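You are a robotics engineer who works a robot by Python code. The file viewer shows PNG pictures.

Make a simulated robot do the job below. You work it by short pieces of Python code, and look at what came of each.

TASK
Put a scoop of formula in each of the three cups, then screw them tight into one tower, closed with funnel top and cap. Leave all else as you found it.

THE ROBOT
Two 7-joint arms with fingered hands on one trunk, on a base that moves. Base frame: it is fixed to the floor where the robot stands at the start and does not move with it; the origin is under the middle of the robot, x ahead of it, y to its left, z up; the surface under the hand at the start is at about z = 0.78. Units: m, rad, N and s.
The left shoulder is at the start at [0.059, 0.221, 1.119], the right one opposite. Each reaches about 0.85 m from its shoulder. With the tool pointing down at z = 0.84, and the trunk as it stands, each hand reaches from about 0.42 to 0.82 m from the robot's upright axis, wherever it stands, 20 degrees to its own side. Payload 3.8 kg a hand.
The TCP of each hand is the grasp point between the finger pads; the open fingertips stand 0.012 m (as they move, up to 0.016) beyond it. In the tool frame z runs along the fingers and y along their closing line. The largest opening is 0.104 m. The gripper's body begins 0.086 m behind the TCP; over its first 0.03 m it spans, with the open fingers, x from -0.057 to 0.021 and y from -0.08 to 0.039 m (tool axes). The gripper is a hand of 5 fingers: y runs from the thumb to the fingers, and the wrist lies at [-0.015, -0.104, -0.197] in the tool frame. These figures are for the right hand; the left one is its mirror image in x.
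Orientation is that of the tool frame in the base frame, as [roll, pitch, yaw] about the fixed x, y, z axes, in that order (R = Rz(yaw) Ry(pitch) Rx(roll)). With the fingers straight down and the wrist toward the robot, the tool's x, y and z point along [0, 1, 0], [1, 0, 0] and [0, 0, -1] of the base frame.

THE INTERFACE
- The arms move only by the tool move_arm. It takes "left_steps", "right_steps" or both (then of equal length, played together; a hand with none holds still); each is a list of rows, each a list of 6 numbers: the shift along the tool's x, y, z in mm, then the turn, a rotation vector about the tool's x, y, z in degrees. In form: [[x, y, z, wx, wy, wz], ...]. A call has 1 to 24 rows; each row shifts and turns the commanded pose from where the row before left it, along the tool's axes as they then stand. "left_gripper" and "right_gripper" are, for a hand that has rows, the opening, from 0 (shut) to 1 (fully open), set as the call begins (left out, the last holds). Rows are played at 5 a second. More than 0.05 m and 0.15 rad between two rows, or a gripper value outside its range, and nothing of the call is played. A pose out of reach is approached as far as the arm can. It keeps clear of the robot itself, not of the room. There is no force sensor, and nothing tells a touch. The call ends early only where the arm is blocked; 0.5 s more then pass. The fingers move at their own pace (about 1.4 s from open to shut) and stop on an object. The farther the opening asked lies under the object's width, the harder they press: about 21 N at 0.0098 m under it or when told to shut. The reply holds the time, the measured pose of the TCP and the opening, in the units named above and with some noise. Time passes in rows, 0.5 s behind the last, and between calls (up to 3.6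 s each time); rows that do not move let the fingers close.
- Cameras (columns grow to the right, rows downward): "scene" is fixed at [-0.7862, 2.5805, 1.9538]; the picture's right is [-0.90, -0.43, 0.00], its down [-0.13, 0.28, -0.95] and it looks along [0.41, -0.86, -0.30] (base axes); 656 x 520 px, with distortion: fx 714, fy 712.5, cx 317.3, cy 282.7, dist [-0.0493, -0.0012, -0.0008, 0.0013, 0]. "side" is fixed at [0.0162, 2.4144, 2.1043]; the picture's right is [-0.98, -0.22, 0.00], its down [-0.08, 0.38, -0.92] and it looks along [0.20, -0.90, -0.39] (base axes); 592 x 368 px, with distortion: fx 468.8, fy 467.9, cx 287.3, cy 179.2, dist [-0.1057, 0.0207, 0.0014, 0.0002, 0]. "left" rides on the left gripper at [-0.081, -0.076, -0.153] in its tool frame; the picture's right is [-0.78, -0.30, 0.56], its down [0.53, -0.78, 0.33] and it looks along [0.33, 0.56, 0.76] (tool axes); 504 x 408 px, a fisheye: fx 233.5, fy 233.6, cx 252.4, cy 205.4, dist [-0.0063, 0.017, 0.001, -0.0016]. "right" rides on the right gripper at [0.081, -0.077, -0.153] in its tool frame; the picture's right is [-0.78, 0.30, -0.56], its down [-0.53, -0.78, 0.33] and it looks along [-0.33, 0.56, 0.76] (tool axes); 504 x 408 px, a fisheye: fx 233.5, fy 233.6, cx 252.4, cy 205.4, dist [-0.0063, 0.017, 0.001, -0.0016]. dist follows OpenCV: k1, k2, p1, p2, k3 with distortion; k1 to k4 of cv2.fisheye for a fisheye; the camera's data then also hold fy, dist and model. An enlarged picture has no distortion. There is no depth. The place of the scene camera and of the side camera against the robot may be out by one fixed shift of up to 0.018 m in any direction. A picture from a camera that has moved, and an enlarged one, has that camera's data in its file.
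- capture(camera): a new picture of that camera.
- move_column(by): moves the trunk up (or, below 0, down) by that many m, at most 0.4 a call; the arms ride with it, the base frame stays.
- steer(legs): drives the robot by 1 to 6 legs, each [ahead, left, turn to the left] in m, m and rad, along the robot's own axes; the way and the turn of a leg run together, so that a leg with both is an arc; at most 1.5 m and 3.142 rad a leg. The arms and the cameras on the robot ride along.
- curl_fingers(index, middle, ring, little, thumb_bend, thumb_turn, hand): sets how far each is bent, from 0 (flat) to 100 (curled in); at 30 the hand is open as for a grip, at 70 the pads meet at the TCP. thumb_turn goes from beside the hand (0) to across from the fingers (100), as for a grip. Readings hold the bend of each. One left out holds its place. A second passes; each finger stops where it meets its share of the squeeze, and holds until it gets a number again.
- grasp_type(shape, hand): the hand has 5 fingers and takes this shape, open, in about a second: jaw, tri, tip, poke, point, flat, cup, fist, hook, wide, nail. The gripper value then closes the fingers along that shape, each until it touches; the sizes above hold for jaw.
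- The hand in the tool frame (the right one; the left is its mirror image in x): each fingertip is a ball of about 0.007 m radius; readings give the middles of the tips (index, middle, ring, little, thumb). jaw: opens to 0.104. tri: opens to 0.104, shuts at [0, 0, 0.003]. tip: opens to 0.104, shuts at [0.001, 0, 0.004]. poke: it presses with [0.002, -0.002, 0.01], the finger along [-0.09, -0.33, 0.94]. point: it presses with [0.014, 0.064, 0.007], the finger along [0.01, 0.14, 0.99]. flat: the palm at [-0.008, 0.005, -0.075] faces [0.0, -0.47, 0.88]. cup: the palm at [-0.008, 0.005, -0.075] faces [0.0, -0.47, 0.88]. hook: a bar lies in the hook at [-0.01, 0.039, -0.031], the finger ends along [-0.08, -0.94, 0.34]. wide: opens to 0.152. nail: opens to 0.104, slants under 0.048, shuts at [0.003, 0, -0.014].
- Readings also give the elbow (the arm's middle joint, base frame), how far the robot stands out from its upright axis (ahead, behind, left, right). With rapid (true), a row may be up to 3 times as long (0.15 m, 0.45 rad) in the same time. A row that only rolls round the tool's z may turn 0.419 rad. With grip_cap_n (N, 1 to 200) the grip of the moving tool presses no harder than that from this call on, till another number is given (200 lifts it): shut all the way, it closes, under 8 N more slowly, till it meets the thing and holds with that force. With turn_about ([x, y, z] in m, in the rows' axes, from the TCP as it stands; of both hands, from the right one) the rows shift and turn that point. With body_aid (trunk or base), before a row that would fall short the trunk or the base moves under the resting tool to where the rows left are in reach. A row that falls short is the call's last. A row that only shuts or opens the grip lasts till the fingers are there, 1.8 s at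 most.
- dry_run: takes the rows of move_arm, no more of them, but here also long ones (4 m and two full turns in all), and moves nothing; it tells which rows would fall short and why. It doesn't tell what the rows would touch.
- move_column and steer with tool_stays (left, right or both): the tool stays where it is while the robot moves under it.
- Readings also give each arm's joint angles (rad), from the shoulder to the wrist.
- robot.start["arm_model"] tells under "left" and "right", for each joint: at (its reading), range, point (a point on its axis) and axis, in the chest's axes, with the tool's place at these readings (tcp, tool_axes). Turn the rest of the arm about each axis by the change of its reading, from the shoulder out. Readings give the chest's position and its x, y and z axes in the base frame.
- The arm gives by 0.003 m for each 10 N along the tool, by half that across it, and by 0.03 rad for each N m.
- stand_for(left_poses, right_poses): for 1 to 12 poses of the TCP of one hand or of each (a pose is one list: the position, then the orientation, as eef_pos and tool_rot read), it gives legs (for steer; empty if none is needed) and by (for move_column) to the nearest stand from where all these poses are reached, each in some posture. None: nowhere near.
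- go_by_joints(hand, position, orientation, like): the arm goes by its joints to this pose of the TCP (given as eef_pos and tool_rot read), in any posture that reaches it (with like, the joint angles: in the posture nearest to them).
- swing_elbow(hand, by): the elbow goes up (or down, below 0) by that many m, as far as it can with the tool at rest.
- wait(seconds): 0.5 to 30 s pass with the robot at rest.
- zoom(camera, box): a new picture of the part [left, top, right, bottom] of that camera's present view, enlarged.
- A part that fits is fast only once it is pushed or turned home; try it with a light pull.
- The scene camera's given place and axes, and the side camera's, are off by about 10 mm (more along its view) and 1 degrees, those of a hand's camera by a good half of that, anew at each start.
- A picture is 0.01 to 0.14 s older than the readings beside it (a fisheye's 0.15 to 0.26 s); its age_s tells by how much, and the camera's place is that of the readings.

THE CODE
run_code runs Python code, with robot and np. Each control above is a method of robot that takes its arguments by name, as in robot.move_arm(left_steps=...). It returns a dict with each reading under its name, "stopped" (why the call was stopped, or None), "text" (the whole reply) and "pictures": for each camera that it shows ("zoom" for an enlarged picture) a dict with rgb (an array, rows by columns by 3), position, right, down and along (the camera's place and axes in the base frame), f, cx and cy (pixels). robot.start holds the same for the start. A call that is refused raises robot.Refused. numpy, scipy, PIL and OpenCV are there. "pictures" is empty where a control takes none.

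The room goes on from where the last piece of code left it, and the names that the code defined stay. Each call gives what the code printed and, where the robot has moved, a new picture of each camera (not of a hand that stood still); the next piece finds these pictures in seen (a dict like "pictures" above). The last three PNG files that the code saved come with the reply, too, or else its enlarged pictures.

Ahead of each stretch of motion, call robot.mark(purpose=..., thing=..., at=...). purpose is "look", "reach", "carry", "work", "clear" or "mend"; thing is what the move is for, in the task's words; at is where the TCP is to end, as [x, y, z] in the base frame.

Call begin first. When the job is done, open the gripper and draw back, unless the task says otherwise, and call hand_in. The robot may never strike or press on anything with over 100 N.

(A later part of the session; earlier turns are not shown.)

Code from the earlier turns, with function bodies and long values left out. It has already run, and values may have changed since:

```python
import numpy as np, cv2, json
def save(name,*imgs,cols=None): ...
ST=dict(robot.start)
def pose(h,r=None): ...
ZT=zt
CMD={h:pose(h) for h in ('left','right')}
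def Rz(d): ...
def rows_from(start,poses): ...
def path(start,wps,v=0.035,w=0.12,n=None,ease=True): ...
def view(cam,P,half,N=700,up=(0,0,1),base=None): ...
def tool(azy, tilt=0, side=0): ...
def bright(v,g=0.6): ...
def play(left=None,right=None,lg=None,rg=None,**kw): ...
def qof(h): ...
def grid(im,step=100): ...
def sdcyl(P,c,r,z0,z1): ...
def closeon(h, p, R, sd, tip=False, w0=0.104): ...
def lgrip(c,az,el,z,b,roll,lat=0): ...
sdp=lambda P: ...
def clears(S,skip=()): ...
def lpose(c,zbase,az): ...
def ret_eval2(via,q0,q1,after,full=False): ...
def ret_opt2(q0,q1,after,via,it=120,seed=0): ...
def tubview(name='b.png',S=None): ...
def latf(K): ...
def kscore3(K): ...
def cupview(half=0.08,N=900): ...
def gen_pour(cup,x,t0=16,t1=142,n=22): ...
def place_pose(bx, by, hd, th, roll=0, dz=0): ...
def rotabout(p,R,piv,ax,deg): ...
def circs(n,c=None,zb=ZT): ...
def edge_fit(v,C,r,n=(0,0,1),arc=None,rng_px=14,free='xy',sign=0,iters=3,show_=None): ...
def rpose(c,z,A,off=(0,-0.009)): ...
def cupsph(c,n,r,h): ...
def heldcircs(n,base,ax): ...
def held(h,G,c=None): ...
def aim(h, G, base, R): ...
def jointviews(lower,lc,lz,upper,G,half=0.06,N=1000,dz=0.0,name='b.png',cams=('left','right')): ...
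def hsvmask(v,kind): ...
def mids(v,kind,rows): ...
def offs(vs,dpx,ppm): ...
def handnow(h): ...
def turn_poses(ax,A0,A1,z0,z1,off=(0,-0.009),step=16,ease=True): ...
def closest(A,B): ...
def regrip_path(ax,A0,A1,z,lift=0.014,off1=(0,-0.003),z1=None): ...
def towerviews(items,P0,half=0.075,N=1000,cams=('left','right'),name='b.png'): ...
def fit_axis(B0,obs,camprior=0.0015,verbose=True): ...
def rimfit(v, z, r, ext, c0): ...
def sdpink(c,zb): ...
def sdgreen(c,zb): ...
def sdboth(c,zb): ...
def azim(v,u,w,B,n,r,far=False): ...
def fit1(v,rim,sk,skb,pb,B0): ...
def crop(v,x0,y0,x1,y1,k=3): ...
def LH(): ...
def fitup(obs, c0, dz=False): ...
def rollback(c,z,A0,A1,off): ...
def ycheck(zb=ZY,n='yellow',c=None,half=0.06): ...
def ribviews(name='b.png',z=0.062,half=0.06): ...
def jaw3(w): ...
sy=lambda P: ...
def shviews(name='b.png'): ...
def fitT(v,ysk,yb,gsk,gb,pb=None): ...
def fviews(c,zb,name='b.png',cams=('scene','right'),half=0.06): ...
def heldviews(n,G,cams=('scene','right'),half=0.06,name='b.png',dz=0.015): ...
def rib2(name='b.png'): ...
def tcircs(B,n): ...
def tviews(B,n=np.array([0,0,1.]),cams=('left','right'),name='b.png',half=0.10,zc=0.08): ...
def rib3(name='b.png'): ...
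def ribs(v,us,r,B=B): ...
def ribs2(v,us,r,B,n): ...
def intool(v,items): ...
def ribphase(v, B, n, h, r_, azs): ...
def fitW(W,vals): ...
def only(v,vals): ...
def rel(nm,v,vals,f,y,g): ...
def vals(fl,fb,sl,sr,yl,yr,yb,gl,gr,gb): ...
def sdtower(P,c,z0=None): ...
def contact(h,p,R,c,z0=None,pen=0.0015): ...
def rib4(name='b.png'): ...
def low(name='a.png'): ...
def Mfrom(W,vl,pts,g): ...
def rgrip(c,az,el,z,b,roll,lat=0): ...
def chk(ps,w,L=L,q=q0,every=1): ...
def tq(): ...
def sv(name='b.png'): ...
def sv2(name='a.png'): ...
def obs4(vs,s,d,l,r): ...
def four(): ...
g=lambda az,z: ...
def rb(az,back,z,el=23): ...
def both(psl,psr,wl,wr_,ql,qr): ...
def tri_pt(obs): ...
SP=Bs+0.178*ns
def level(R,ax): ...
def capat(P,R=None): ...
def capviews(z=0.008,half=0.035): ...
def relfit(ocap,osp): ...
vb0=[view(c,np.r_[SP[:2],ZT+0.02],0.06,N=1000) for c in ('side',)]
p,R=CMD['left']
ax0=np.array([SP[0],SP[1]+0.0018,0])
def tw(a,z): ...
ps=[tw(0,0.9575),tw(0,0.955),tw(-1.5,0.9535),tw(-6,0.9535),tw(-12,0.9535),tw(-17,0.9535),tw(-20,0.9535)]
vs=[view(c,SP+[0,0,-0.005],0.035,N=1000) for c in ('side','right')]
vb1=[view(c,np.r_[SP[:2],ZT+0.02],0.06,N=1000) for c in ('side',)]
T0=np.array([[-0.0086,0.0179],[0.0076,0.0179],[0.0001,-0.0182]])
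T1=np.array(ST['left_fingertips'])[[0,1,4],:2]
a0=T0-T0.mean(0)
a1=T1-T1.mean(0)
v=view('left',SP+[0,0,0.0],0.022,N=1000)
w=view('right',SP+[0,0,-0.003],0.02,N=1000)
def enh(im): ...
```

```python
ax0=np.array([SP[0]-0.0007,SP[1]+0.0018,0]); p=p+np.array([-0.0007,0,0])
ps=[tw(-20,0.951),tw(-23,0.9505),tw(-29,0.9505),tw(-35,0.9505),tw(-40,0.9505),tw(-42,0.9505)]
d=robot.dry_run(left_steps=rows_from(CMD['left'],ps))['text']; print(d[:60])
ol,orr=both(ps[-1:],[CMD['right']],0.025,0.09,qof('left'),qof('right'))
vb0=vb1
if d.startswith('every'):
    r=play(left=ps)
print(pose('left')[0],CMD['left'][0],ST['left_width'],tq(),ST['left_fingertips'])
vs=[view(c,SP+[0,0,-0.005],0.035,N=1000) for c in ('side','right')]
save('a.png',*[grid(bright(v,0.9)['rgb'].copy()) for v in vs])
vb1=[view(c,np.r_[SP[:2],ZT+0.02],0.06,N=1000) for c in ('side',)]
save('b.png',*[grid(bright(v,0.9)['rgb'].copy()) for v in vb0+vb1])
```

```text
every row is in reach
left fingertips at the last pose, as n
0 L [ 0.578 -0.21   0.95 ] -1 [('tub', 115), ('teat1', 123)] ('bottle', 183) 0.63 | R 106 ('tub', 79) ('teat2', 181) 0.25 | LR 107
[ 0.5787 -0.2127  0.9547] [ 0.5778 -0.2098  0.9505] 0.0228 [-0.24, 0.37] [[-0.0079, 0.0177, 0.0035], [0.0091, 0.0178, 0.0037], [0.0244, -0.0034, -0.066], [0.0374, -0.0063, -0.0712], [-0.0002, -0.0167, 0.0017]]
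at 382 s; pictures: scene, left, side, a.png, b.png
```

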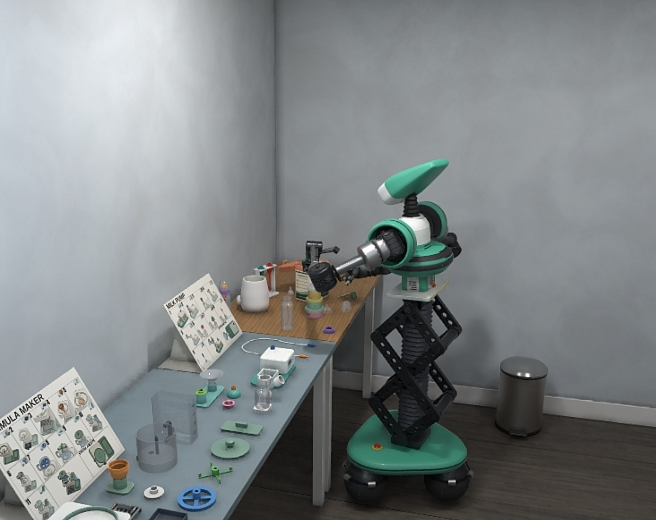

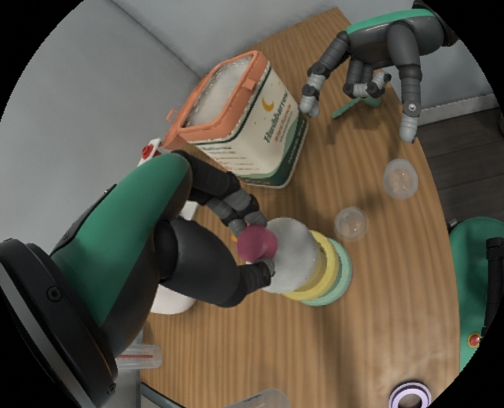

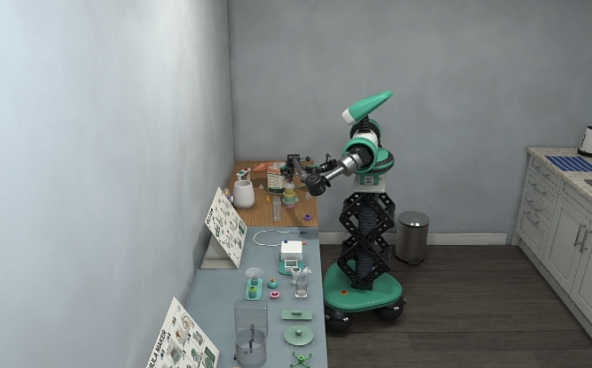

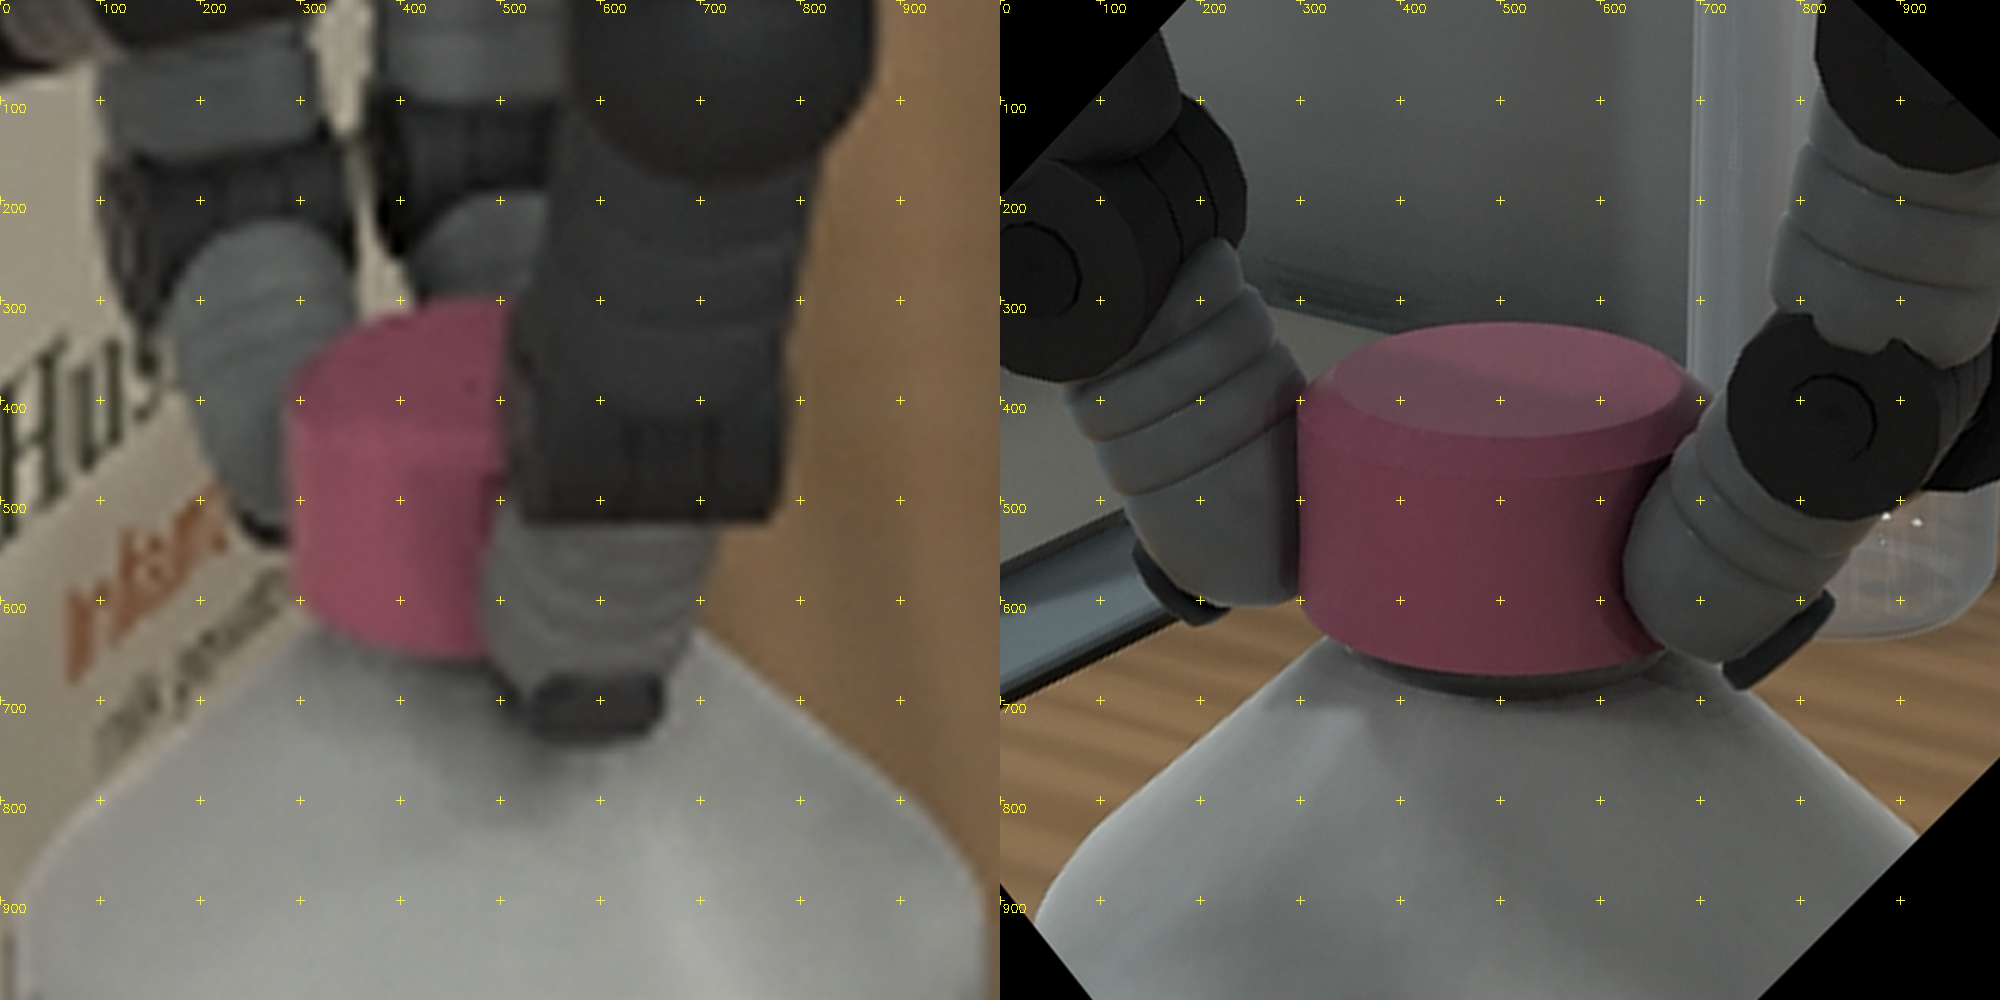

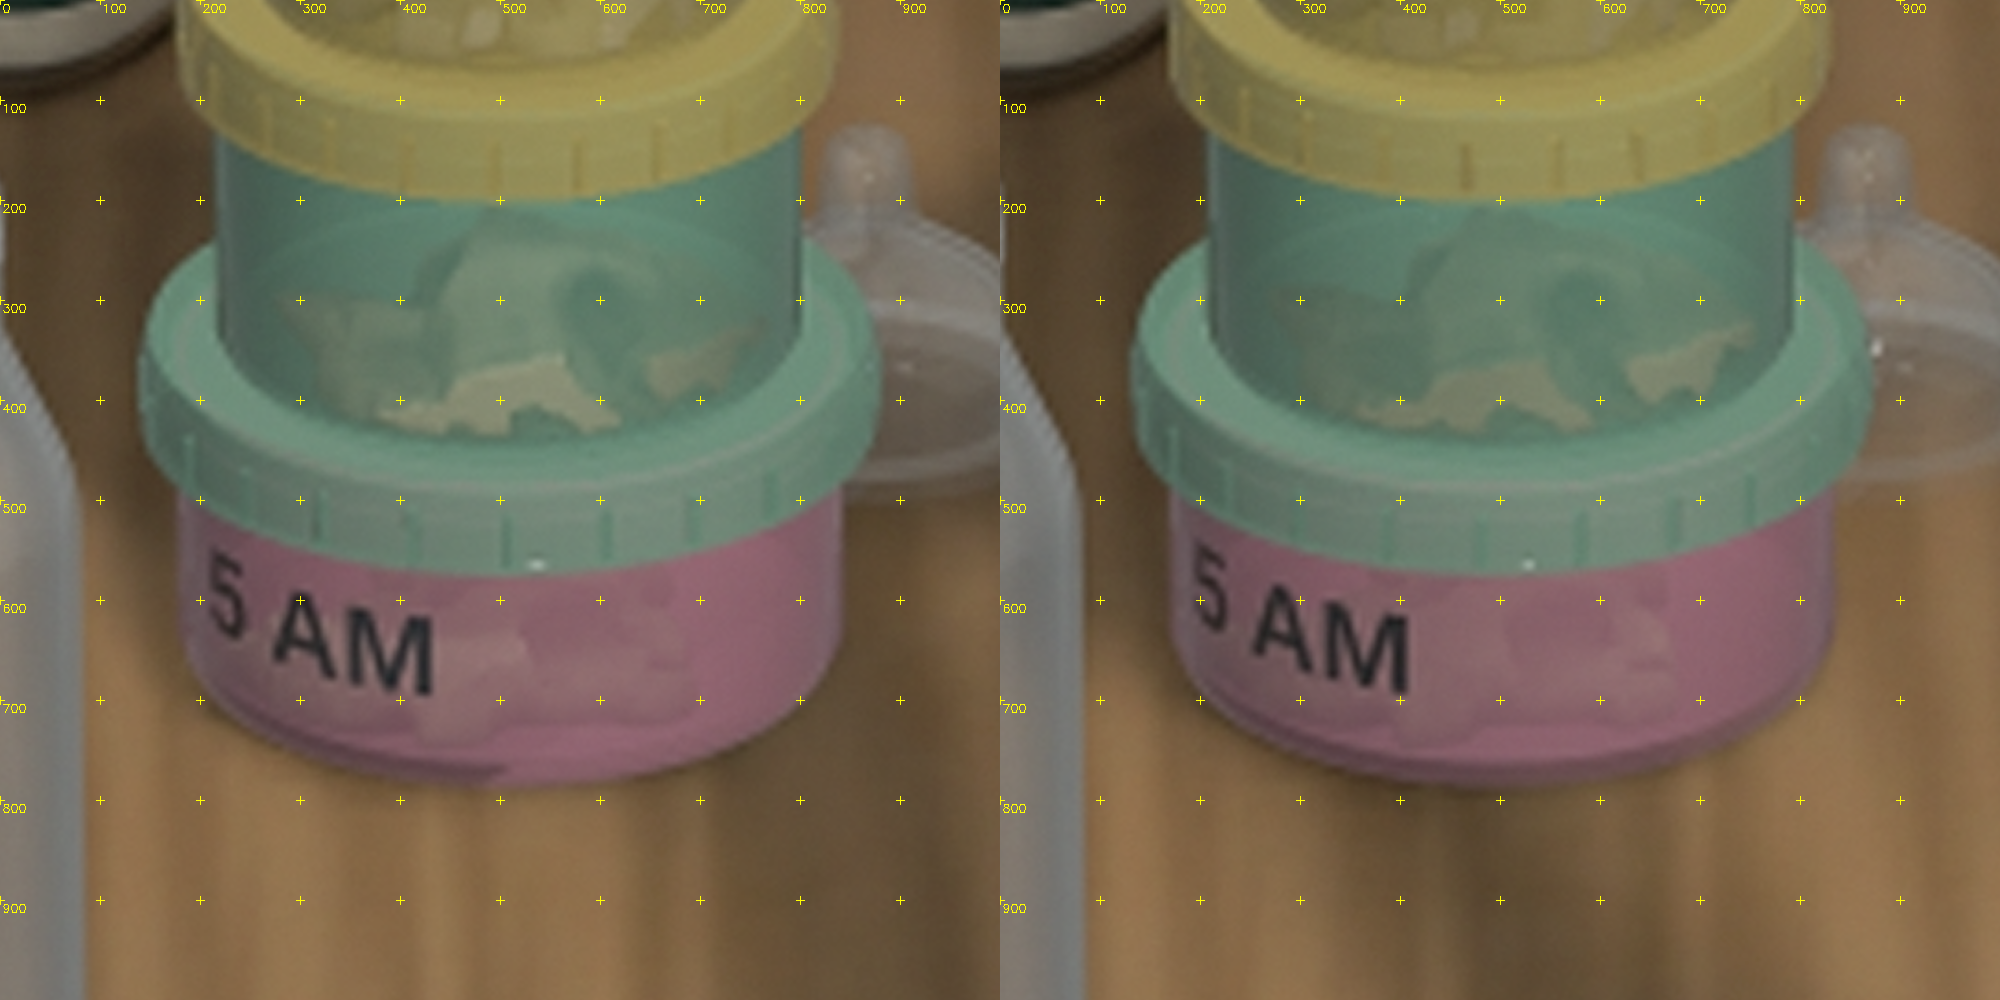

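```python
import scipy.ndimage as ni
def gap(k=3,name=None):
    out=[]
    for i in range(k):
        w=view('right',SP+[0,0,-0.005],0.02,N=1000); im=w['rgb'].astype(float)
        red=(im[...,0]-im[...,1]); cols=np.where((red[250:350]>25).any(0))[0]; 
        # column where the cap's lower edge is lowest
        m=red>20; low=np.array([np.where(m[300:900,c])[0].max()+300 if m[300:900,c].any() else 0 for c in range(380,680)]); cc=np.arange(380,680); pf=np.polyfit(cc,low,2); c0=int(-pf[1]/2/pf[0])
        pr=ni.gaussian_filter1d(red[:,c0-25:c0+25].mean(1),1.5,order=1); pg=ni.gaussian_filter1d(im[:,c0-25:c0+25,1].mean(1),1.5,order=1)
        def sub(p,j): return j+0.5*(p[j-1]-p[j+1])/(p[j-1]-2*p[j]+p[j+1])
        j=700+np.argmin(pr[700:900]); e1=sub(pr,j); j2=j+15+np.argmax(pg[j+15:j+70]); e2=sub(pg,j2)
        out.append((c0,round(e1,1),round(e2,1),round((e2-e1)/25,3)))
    if name: save(name,grid(bright(w,0.8)['rgb'].copy()))
    return out
print(gap(4,'a.png'))
for a_ in (-80,-100,-120,-140):
    ps=[tw(x,0.9525) for x in np.linspace(-42,a_,12)[1:]]
    print(a_,robot.dry_run(left_steps=rows_from(CMD['left'],ps))['text'][:120].replace('\n',' '))
ol,orr=both([tw(x,0.9525) for x in (-55,-70,-85,-100,-115,-130)],[CMD['right']],0.025,0.09,qof('left'),qof('right'))
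```

```text
[(511, np.float64(805.4), np.float64(860.3), np.float64(2.196)), (511, np.float64(805.6), np.float64(859.7), np.float64(2.165)), (511, np.float64(805.3), np.float64(859.1), np.float64(2.154)), (512, np.float64(805.7), np.float64(859.5), np.float64(2.15))]
-80 every row is in reach left fingertips at the last pose, as now bent (base frame): [[0.57, -0.23, 0.95], [0.587, -0.231, 
-100 every row is in reach left fingertips at the last pose, as now bent (base frame): [[0.565, -0.225, 0.95], [0.58, -0.233,
-120 every row is in reach left fingertips at the last pose, as now bent (base frame): [[0.562, -0.22, 0.95], [0.574, -0.232,
-140 every row is in reach left fingertips at the last pose, as now bent (base frame): [[0.561, -0.215, 0.95], [0.568, -0.23,
0 L [ 0.578 -0.21   0.952] -1 [('tub', 114), ('teat1', 124)] ('bottle', 176) 0.72 | R 106 ('tub', 79) ('teat2', 181) 0.25 | LR 106
1 L [ 0.579 -0.21   0.952] -1 [('tub', 115), ('teat1', 124)] ('bottle', 170) 0.86 | R 106 ('tub', 79) ('teat2', 181) 0.25 | LR 101
2 L [ 0.58  -0.21   0.952] -1 [('tub', 120), ('teat1', 124)] ('bottle', 167) 0.77 | R 106 ('tub', 79) ('teat2', 181) 0.25 | LR 97
3 L [ 0.58  -0.21   0.952] -1 [('tub', 116), ('teat1', 125)] ('bottle', 165) 0.59 | R 106 ('tub', 79) ('teat2', 181) 0.25 | LR 96
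4 L [ 0.581 -0.211  0.952] 0 [('tub', 113), ('teat1', 125)] ('bottle', 169) 0.42 | R 106 ('tub', 79) ('teat2', 181) 0.25 | LR 98
5 L [ 0.581 -0.212  0.952] 0 [('tub', 114), ('teat1', 125)] ('bottle', 176) 0.25 | R 106 ('tub', 79) ('teat2', 181) 0.25 | LR 103
at 382 s; pictures: scene, side, a.png
```

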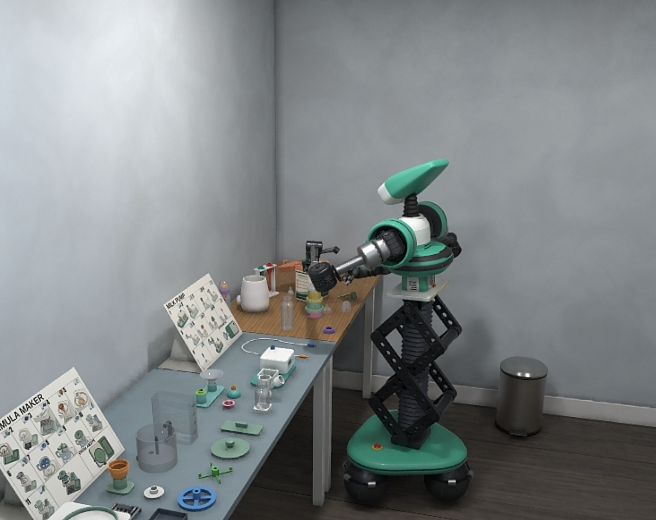

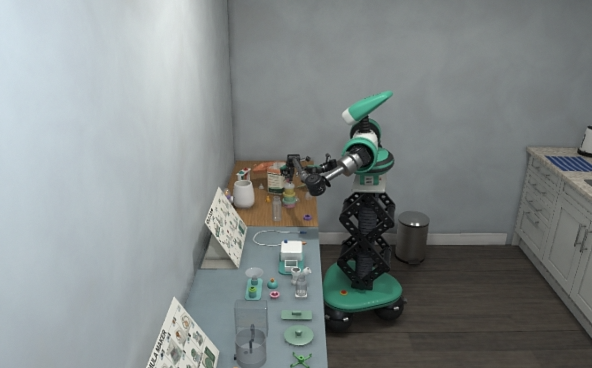

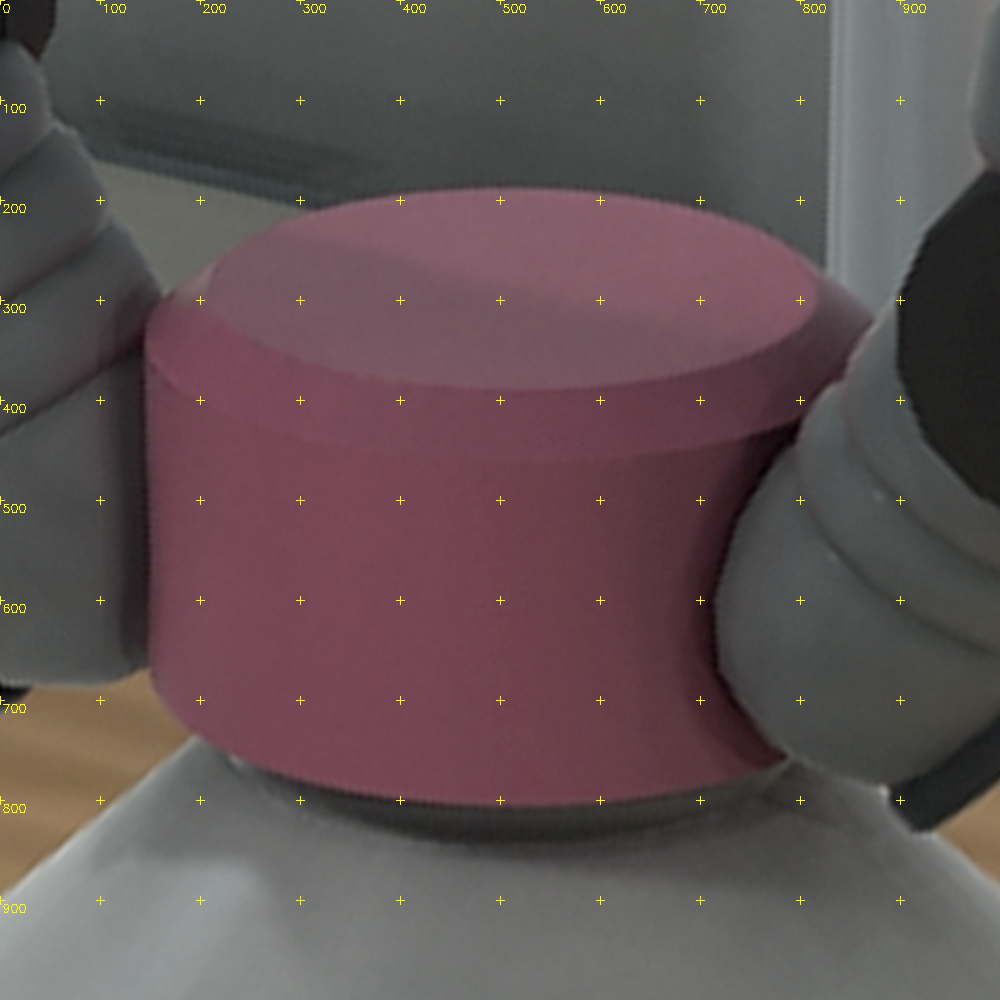

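```python
def gap2(name=None):
    w=view('right',SP+[0,0,-0.012],0.035,N=1400); im=w['rgb'].astype(float); s=1400/70.
    red=ni.gaussian_filter(im[...,0]-im[...,1],1.5); yb=ni.gaussian_filter(im[...,0]-im[...,2],1.5); gr=ni.gaussian_filter(im.mean(2),1.5)
    def cross(p,j0,j1):
        d=np.abs(np.gradient(p)); j=j0+np.argmax(d[j0:j1]); return j+0.5*(d[j-1]-d[j+1])/(d[j-1]-2*d[j]+d[j+1])
    cc=np.arange(620,800,6); top=np.array([cross(red[:,c],280,350) for c in cc]); pf=np.polyfit(cc,top,2); c0=-pf[1]/2/pf[0]; yt=np.polyval(pf,c0)
    Ls=[]
    for cc,f in ((np.arange(150,330,6),lambda c:770+(445-c)*0.82),(np.arange(1090,1270,6),lambda c:770+(c-975)*0.82)):
        e=np.array([cross(yb[:,c],int(f(c))-45,int(f(c))+45) for c in cc]); k=np.ones(len(cc),bool)
        for _ in range(3):
            q=np.polyfit(cc[k],e[k],1); res=np.abs(e-np.polyval(q,cc)); k=res<max(1.0,2*np.median(res))
        Ls.append((q,round(float(res[k].mean()),2),int(k.sum())))
    yl=np.polyval(Ls[0][0],240); yr=np.polyval(Ls[1][0],1180)
    if name:
        import cv2; o=np.ascontiguousarray(bright(w,0.8)['rgb'].copy())
        for P in ((c0,yt),(240,yl),(1180,yr)): cv2.circle(o,(int(P[0]),int(P[1])),6,(255,255,0),1)
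        save(name,grid(o))
    return round(((yl+yr)/2-yt)/s,3),round(c0),round(yt,1),round(yl,1),round(yr,1),[(np.round(l[0][0],3),l[1],l[2]) for l in Ls]
for i in range(3): print(gap2('a.png'))
```

```text
(np.float64(31.246), 710, np.float64(316.6), np.float64(937.4), np.float64(945.7), [(np.float64(-0.835), 0.2, 29), (np.float64(0.856), 0.37, 27)])
(np.float64(31.239), 709, np.float64(316.8), np.float64(937.5), np.float64(945.8), [(np.float64(-0.836), 0.38, 29), (np.float64(0.855), 0.58, 30)])
(np.float64(31.236), 708, np.float64(316.9), np.float64(937.4), np.float64(945.8), [(np.float64(-0.835), 0.32, 30), (np.float64(0.852), 0.45, 26)])
at 382 s; pictures: a.png
```

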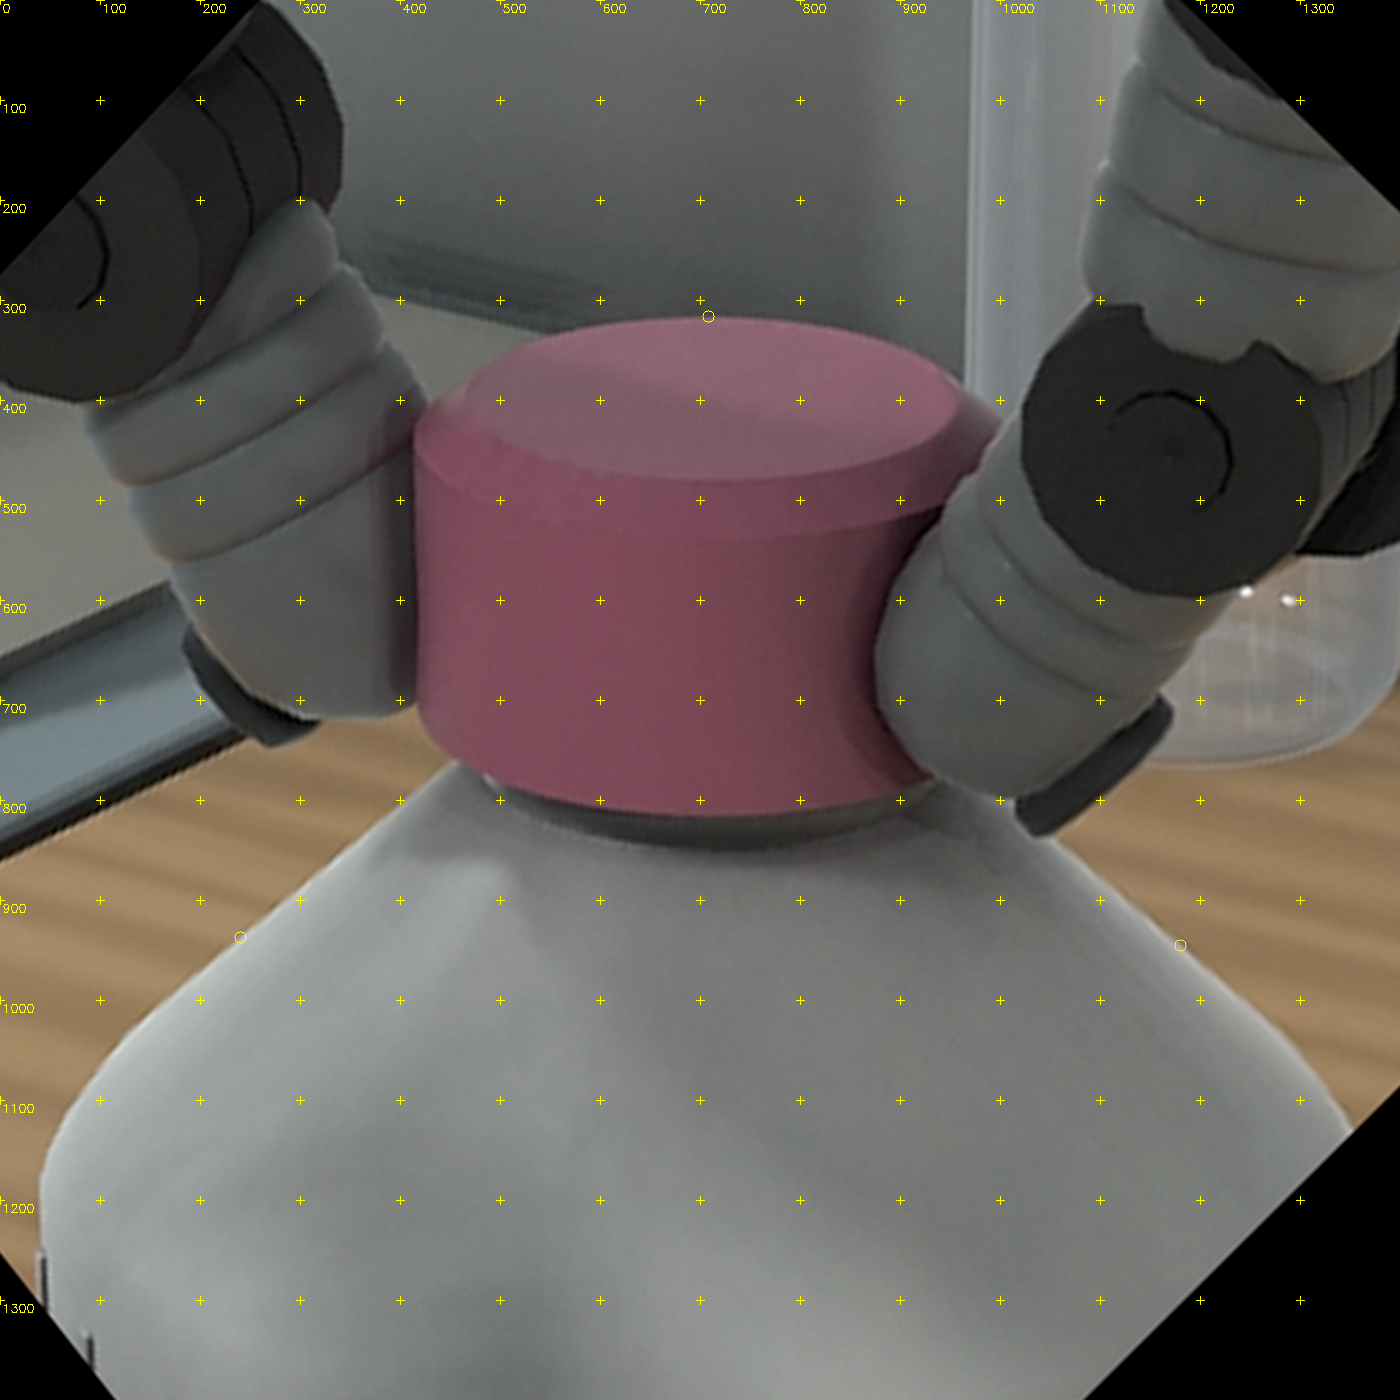

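```python
ps=[tw(x,0.9512) for x in (-45,-51,-58,-64,-67)]
r=play(left=ps)
print(pose('left')[0],CMD['left'][0],ST['left_width'],tq())
for i in range(2): print(gap2('a.png'))
vb0=vb1; vb1=[view(c,np.r_[SP[:2],ZT+0.02],0.06,N=1000) for c in ('side',)]
save('b.png',*[grid(bright(v,0.9)['rgb'].copy()) for v in vb0+vb1])
```

```text
[ 0.5798 -0.2121  0.9554] [ 0.579  -0.2098  0.9512] 0.0225 [-0.14, 0.05]
(np.float64(31.219), 711, np.float64(321.3), np.float64(943.2), np.float64(948.1), [(np.float64(-0.83), 0.3, 30), (np.float64(0.855), 0.34, 29)])
(np.float64(31.244), 711, np.float64(321.0), np.float64(943.2), np.float64(948.5), [(np.float64(-0.83), 0.35, 30), (np.float64(0.855), 0.53, 26)])
at 384 s; pictures: scene, left, side, a.png, b.png
```

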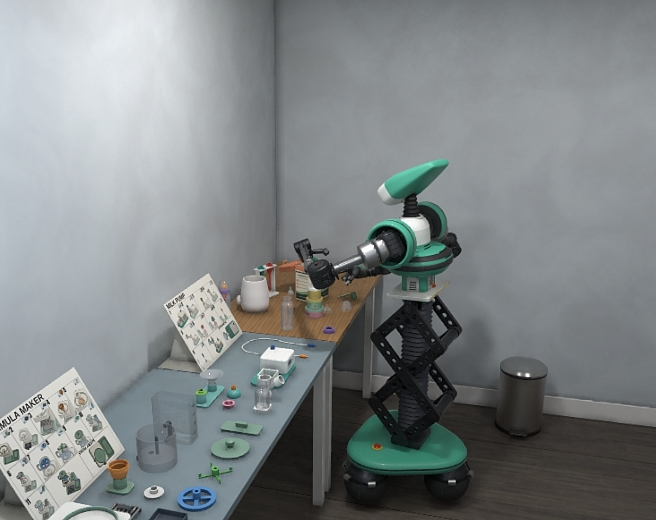

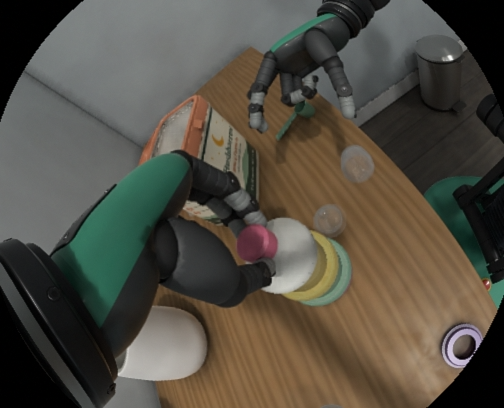

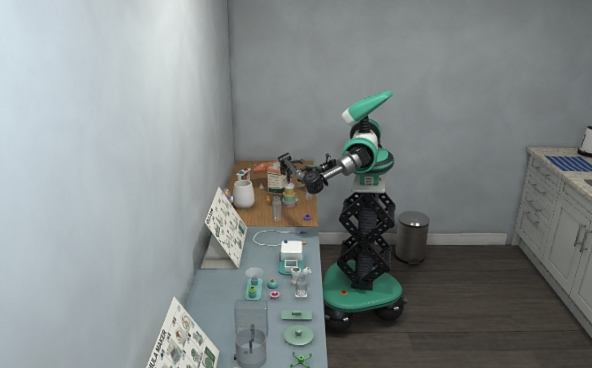

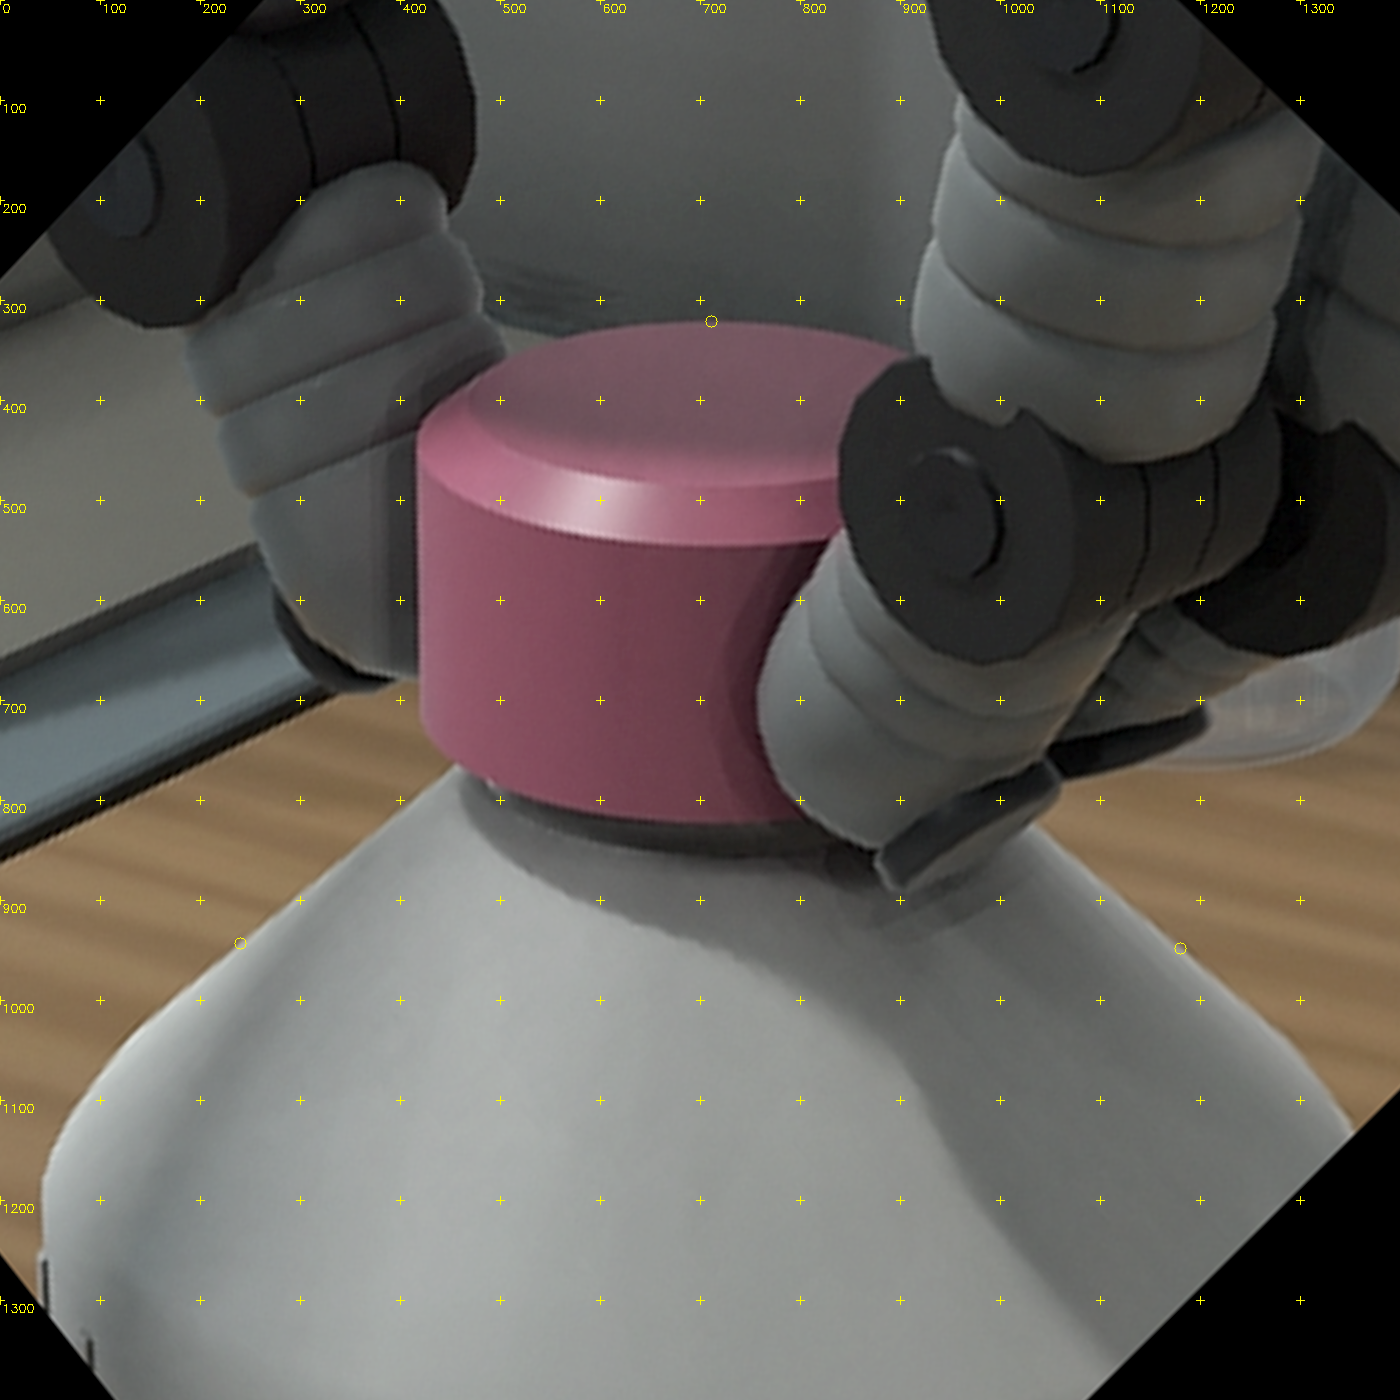

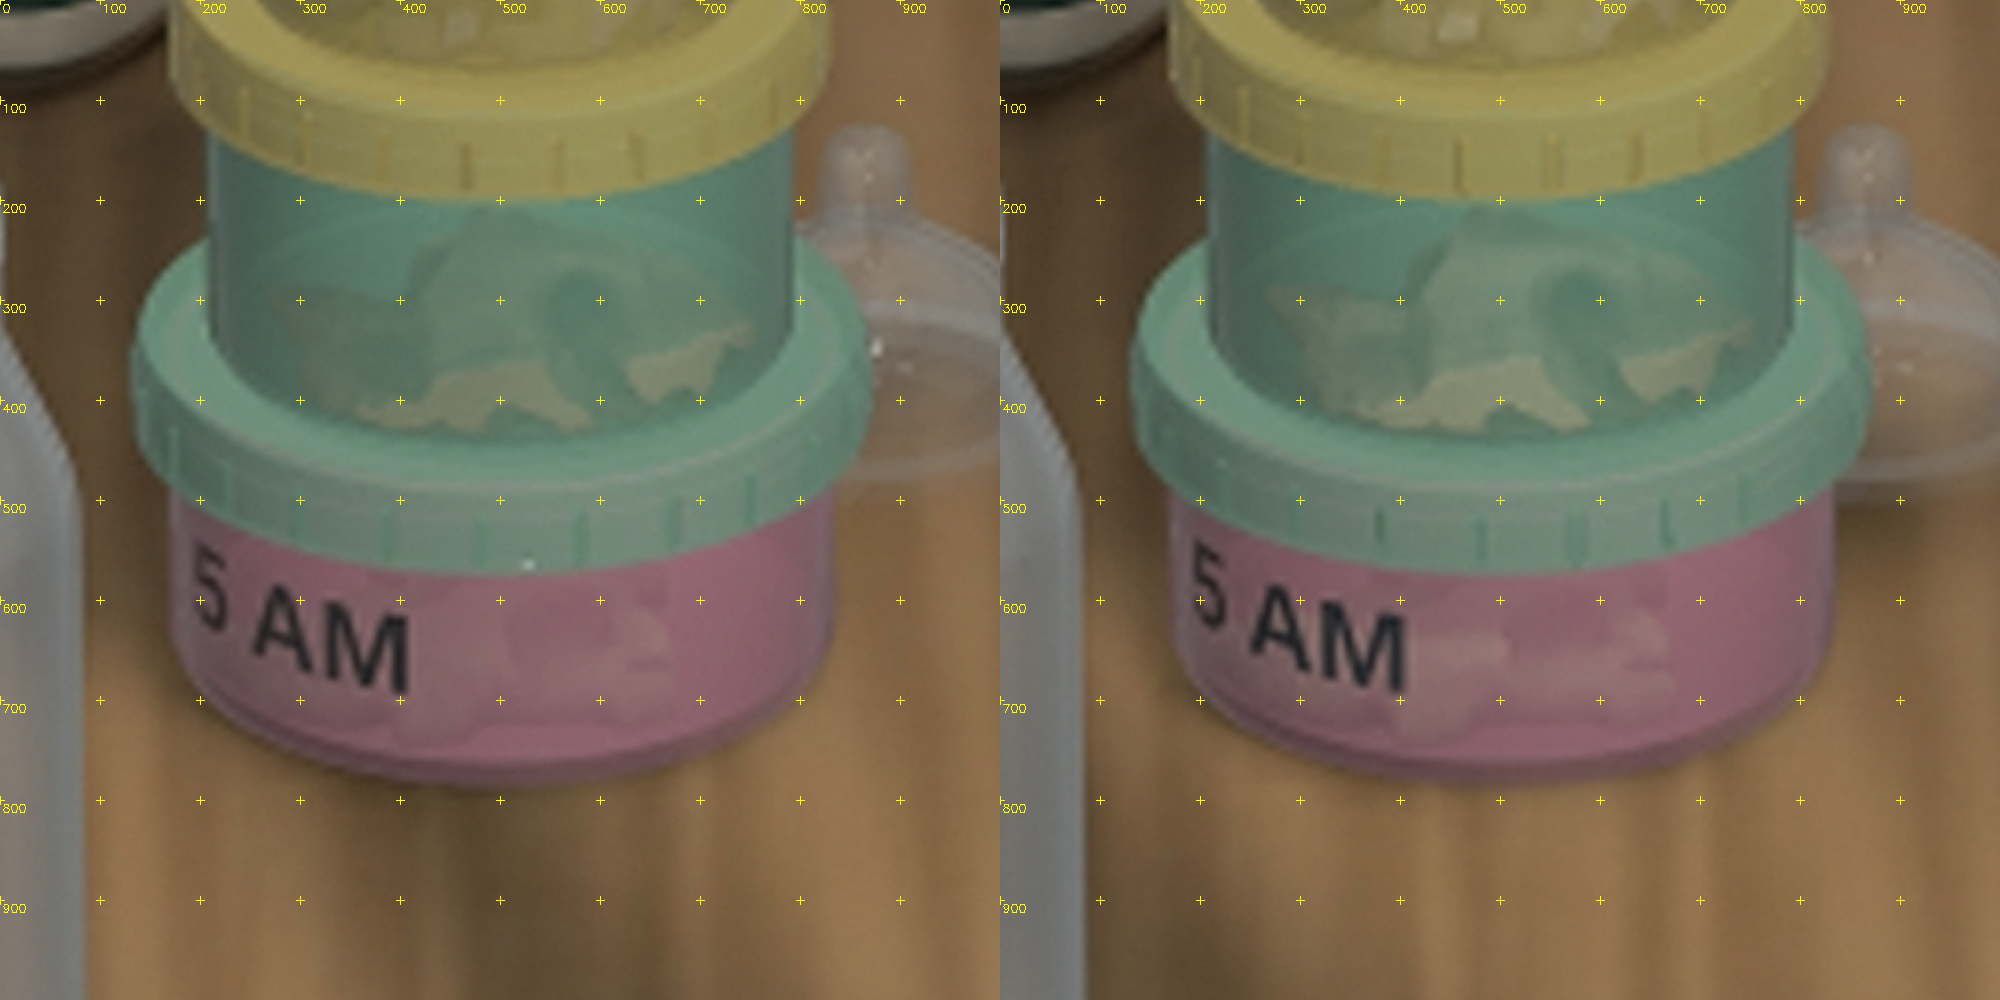

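```python
RP=tool(-75)
cp=np.r_[SP[0]-0.0005,SP[1]-0.0003]
def top(z): return np.r_[cp+[0,0.0022],z]-RP@np.array([0.0005,0.0025,0]),RP
robot.mark(purpose='work',thing='cap (press home on the funnel top)',at=[float(x) for x in top(0.9745)[0]])
q,Q=CMD['left']
r=play(left=[(q+[0,0,0.003],Q),(q+[0,0,0.0055],Q)])
q,Q=CMD['left']
r=play(left=[(q+[0,0,0.001],Q)]+path((q+[0,0,0.001],Q),[(q+[0,0,0.012],Q),top(0.981)],n=4,ease=False),lg=0.36)
print(gap2('c.png'))
r=play(left=[top(0.981),top(0.980),top(0.979)],lg=0.02)
print(pose('left')[0],CMD['left'][0],ST['left_width'],ST['left_fingertips'])
vs=capviews(0.005)
```

```text
(np.float64(31.182), 736, np.float64(312.7), np.float64(957.8), np.float64(914.8), [(np.float64(-0.838), 0.29, 25), (np.float64(0.852), 0.48, 28)])
[ 0.5781 -0.2122  0.9761] [ 0.5775 -0.2101  0.979 ] 0.0041 [[-0.0087, 0.0069, 0.0032], [0.0094, 0.0046, 0.0026], [0.025, -0.0068, -0.0594], [0.0361, -0.0065, -0.0663], [-0.0008, -0.003, 0.0009]]
at 389 s; pictures: scene, left, side, c.png, a.png, b.png
```

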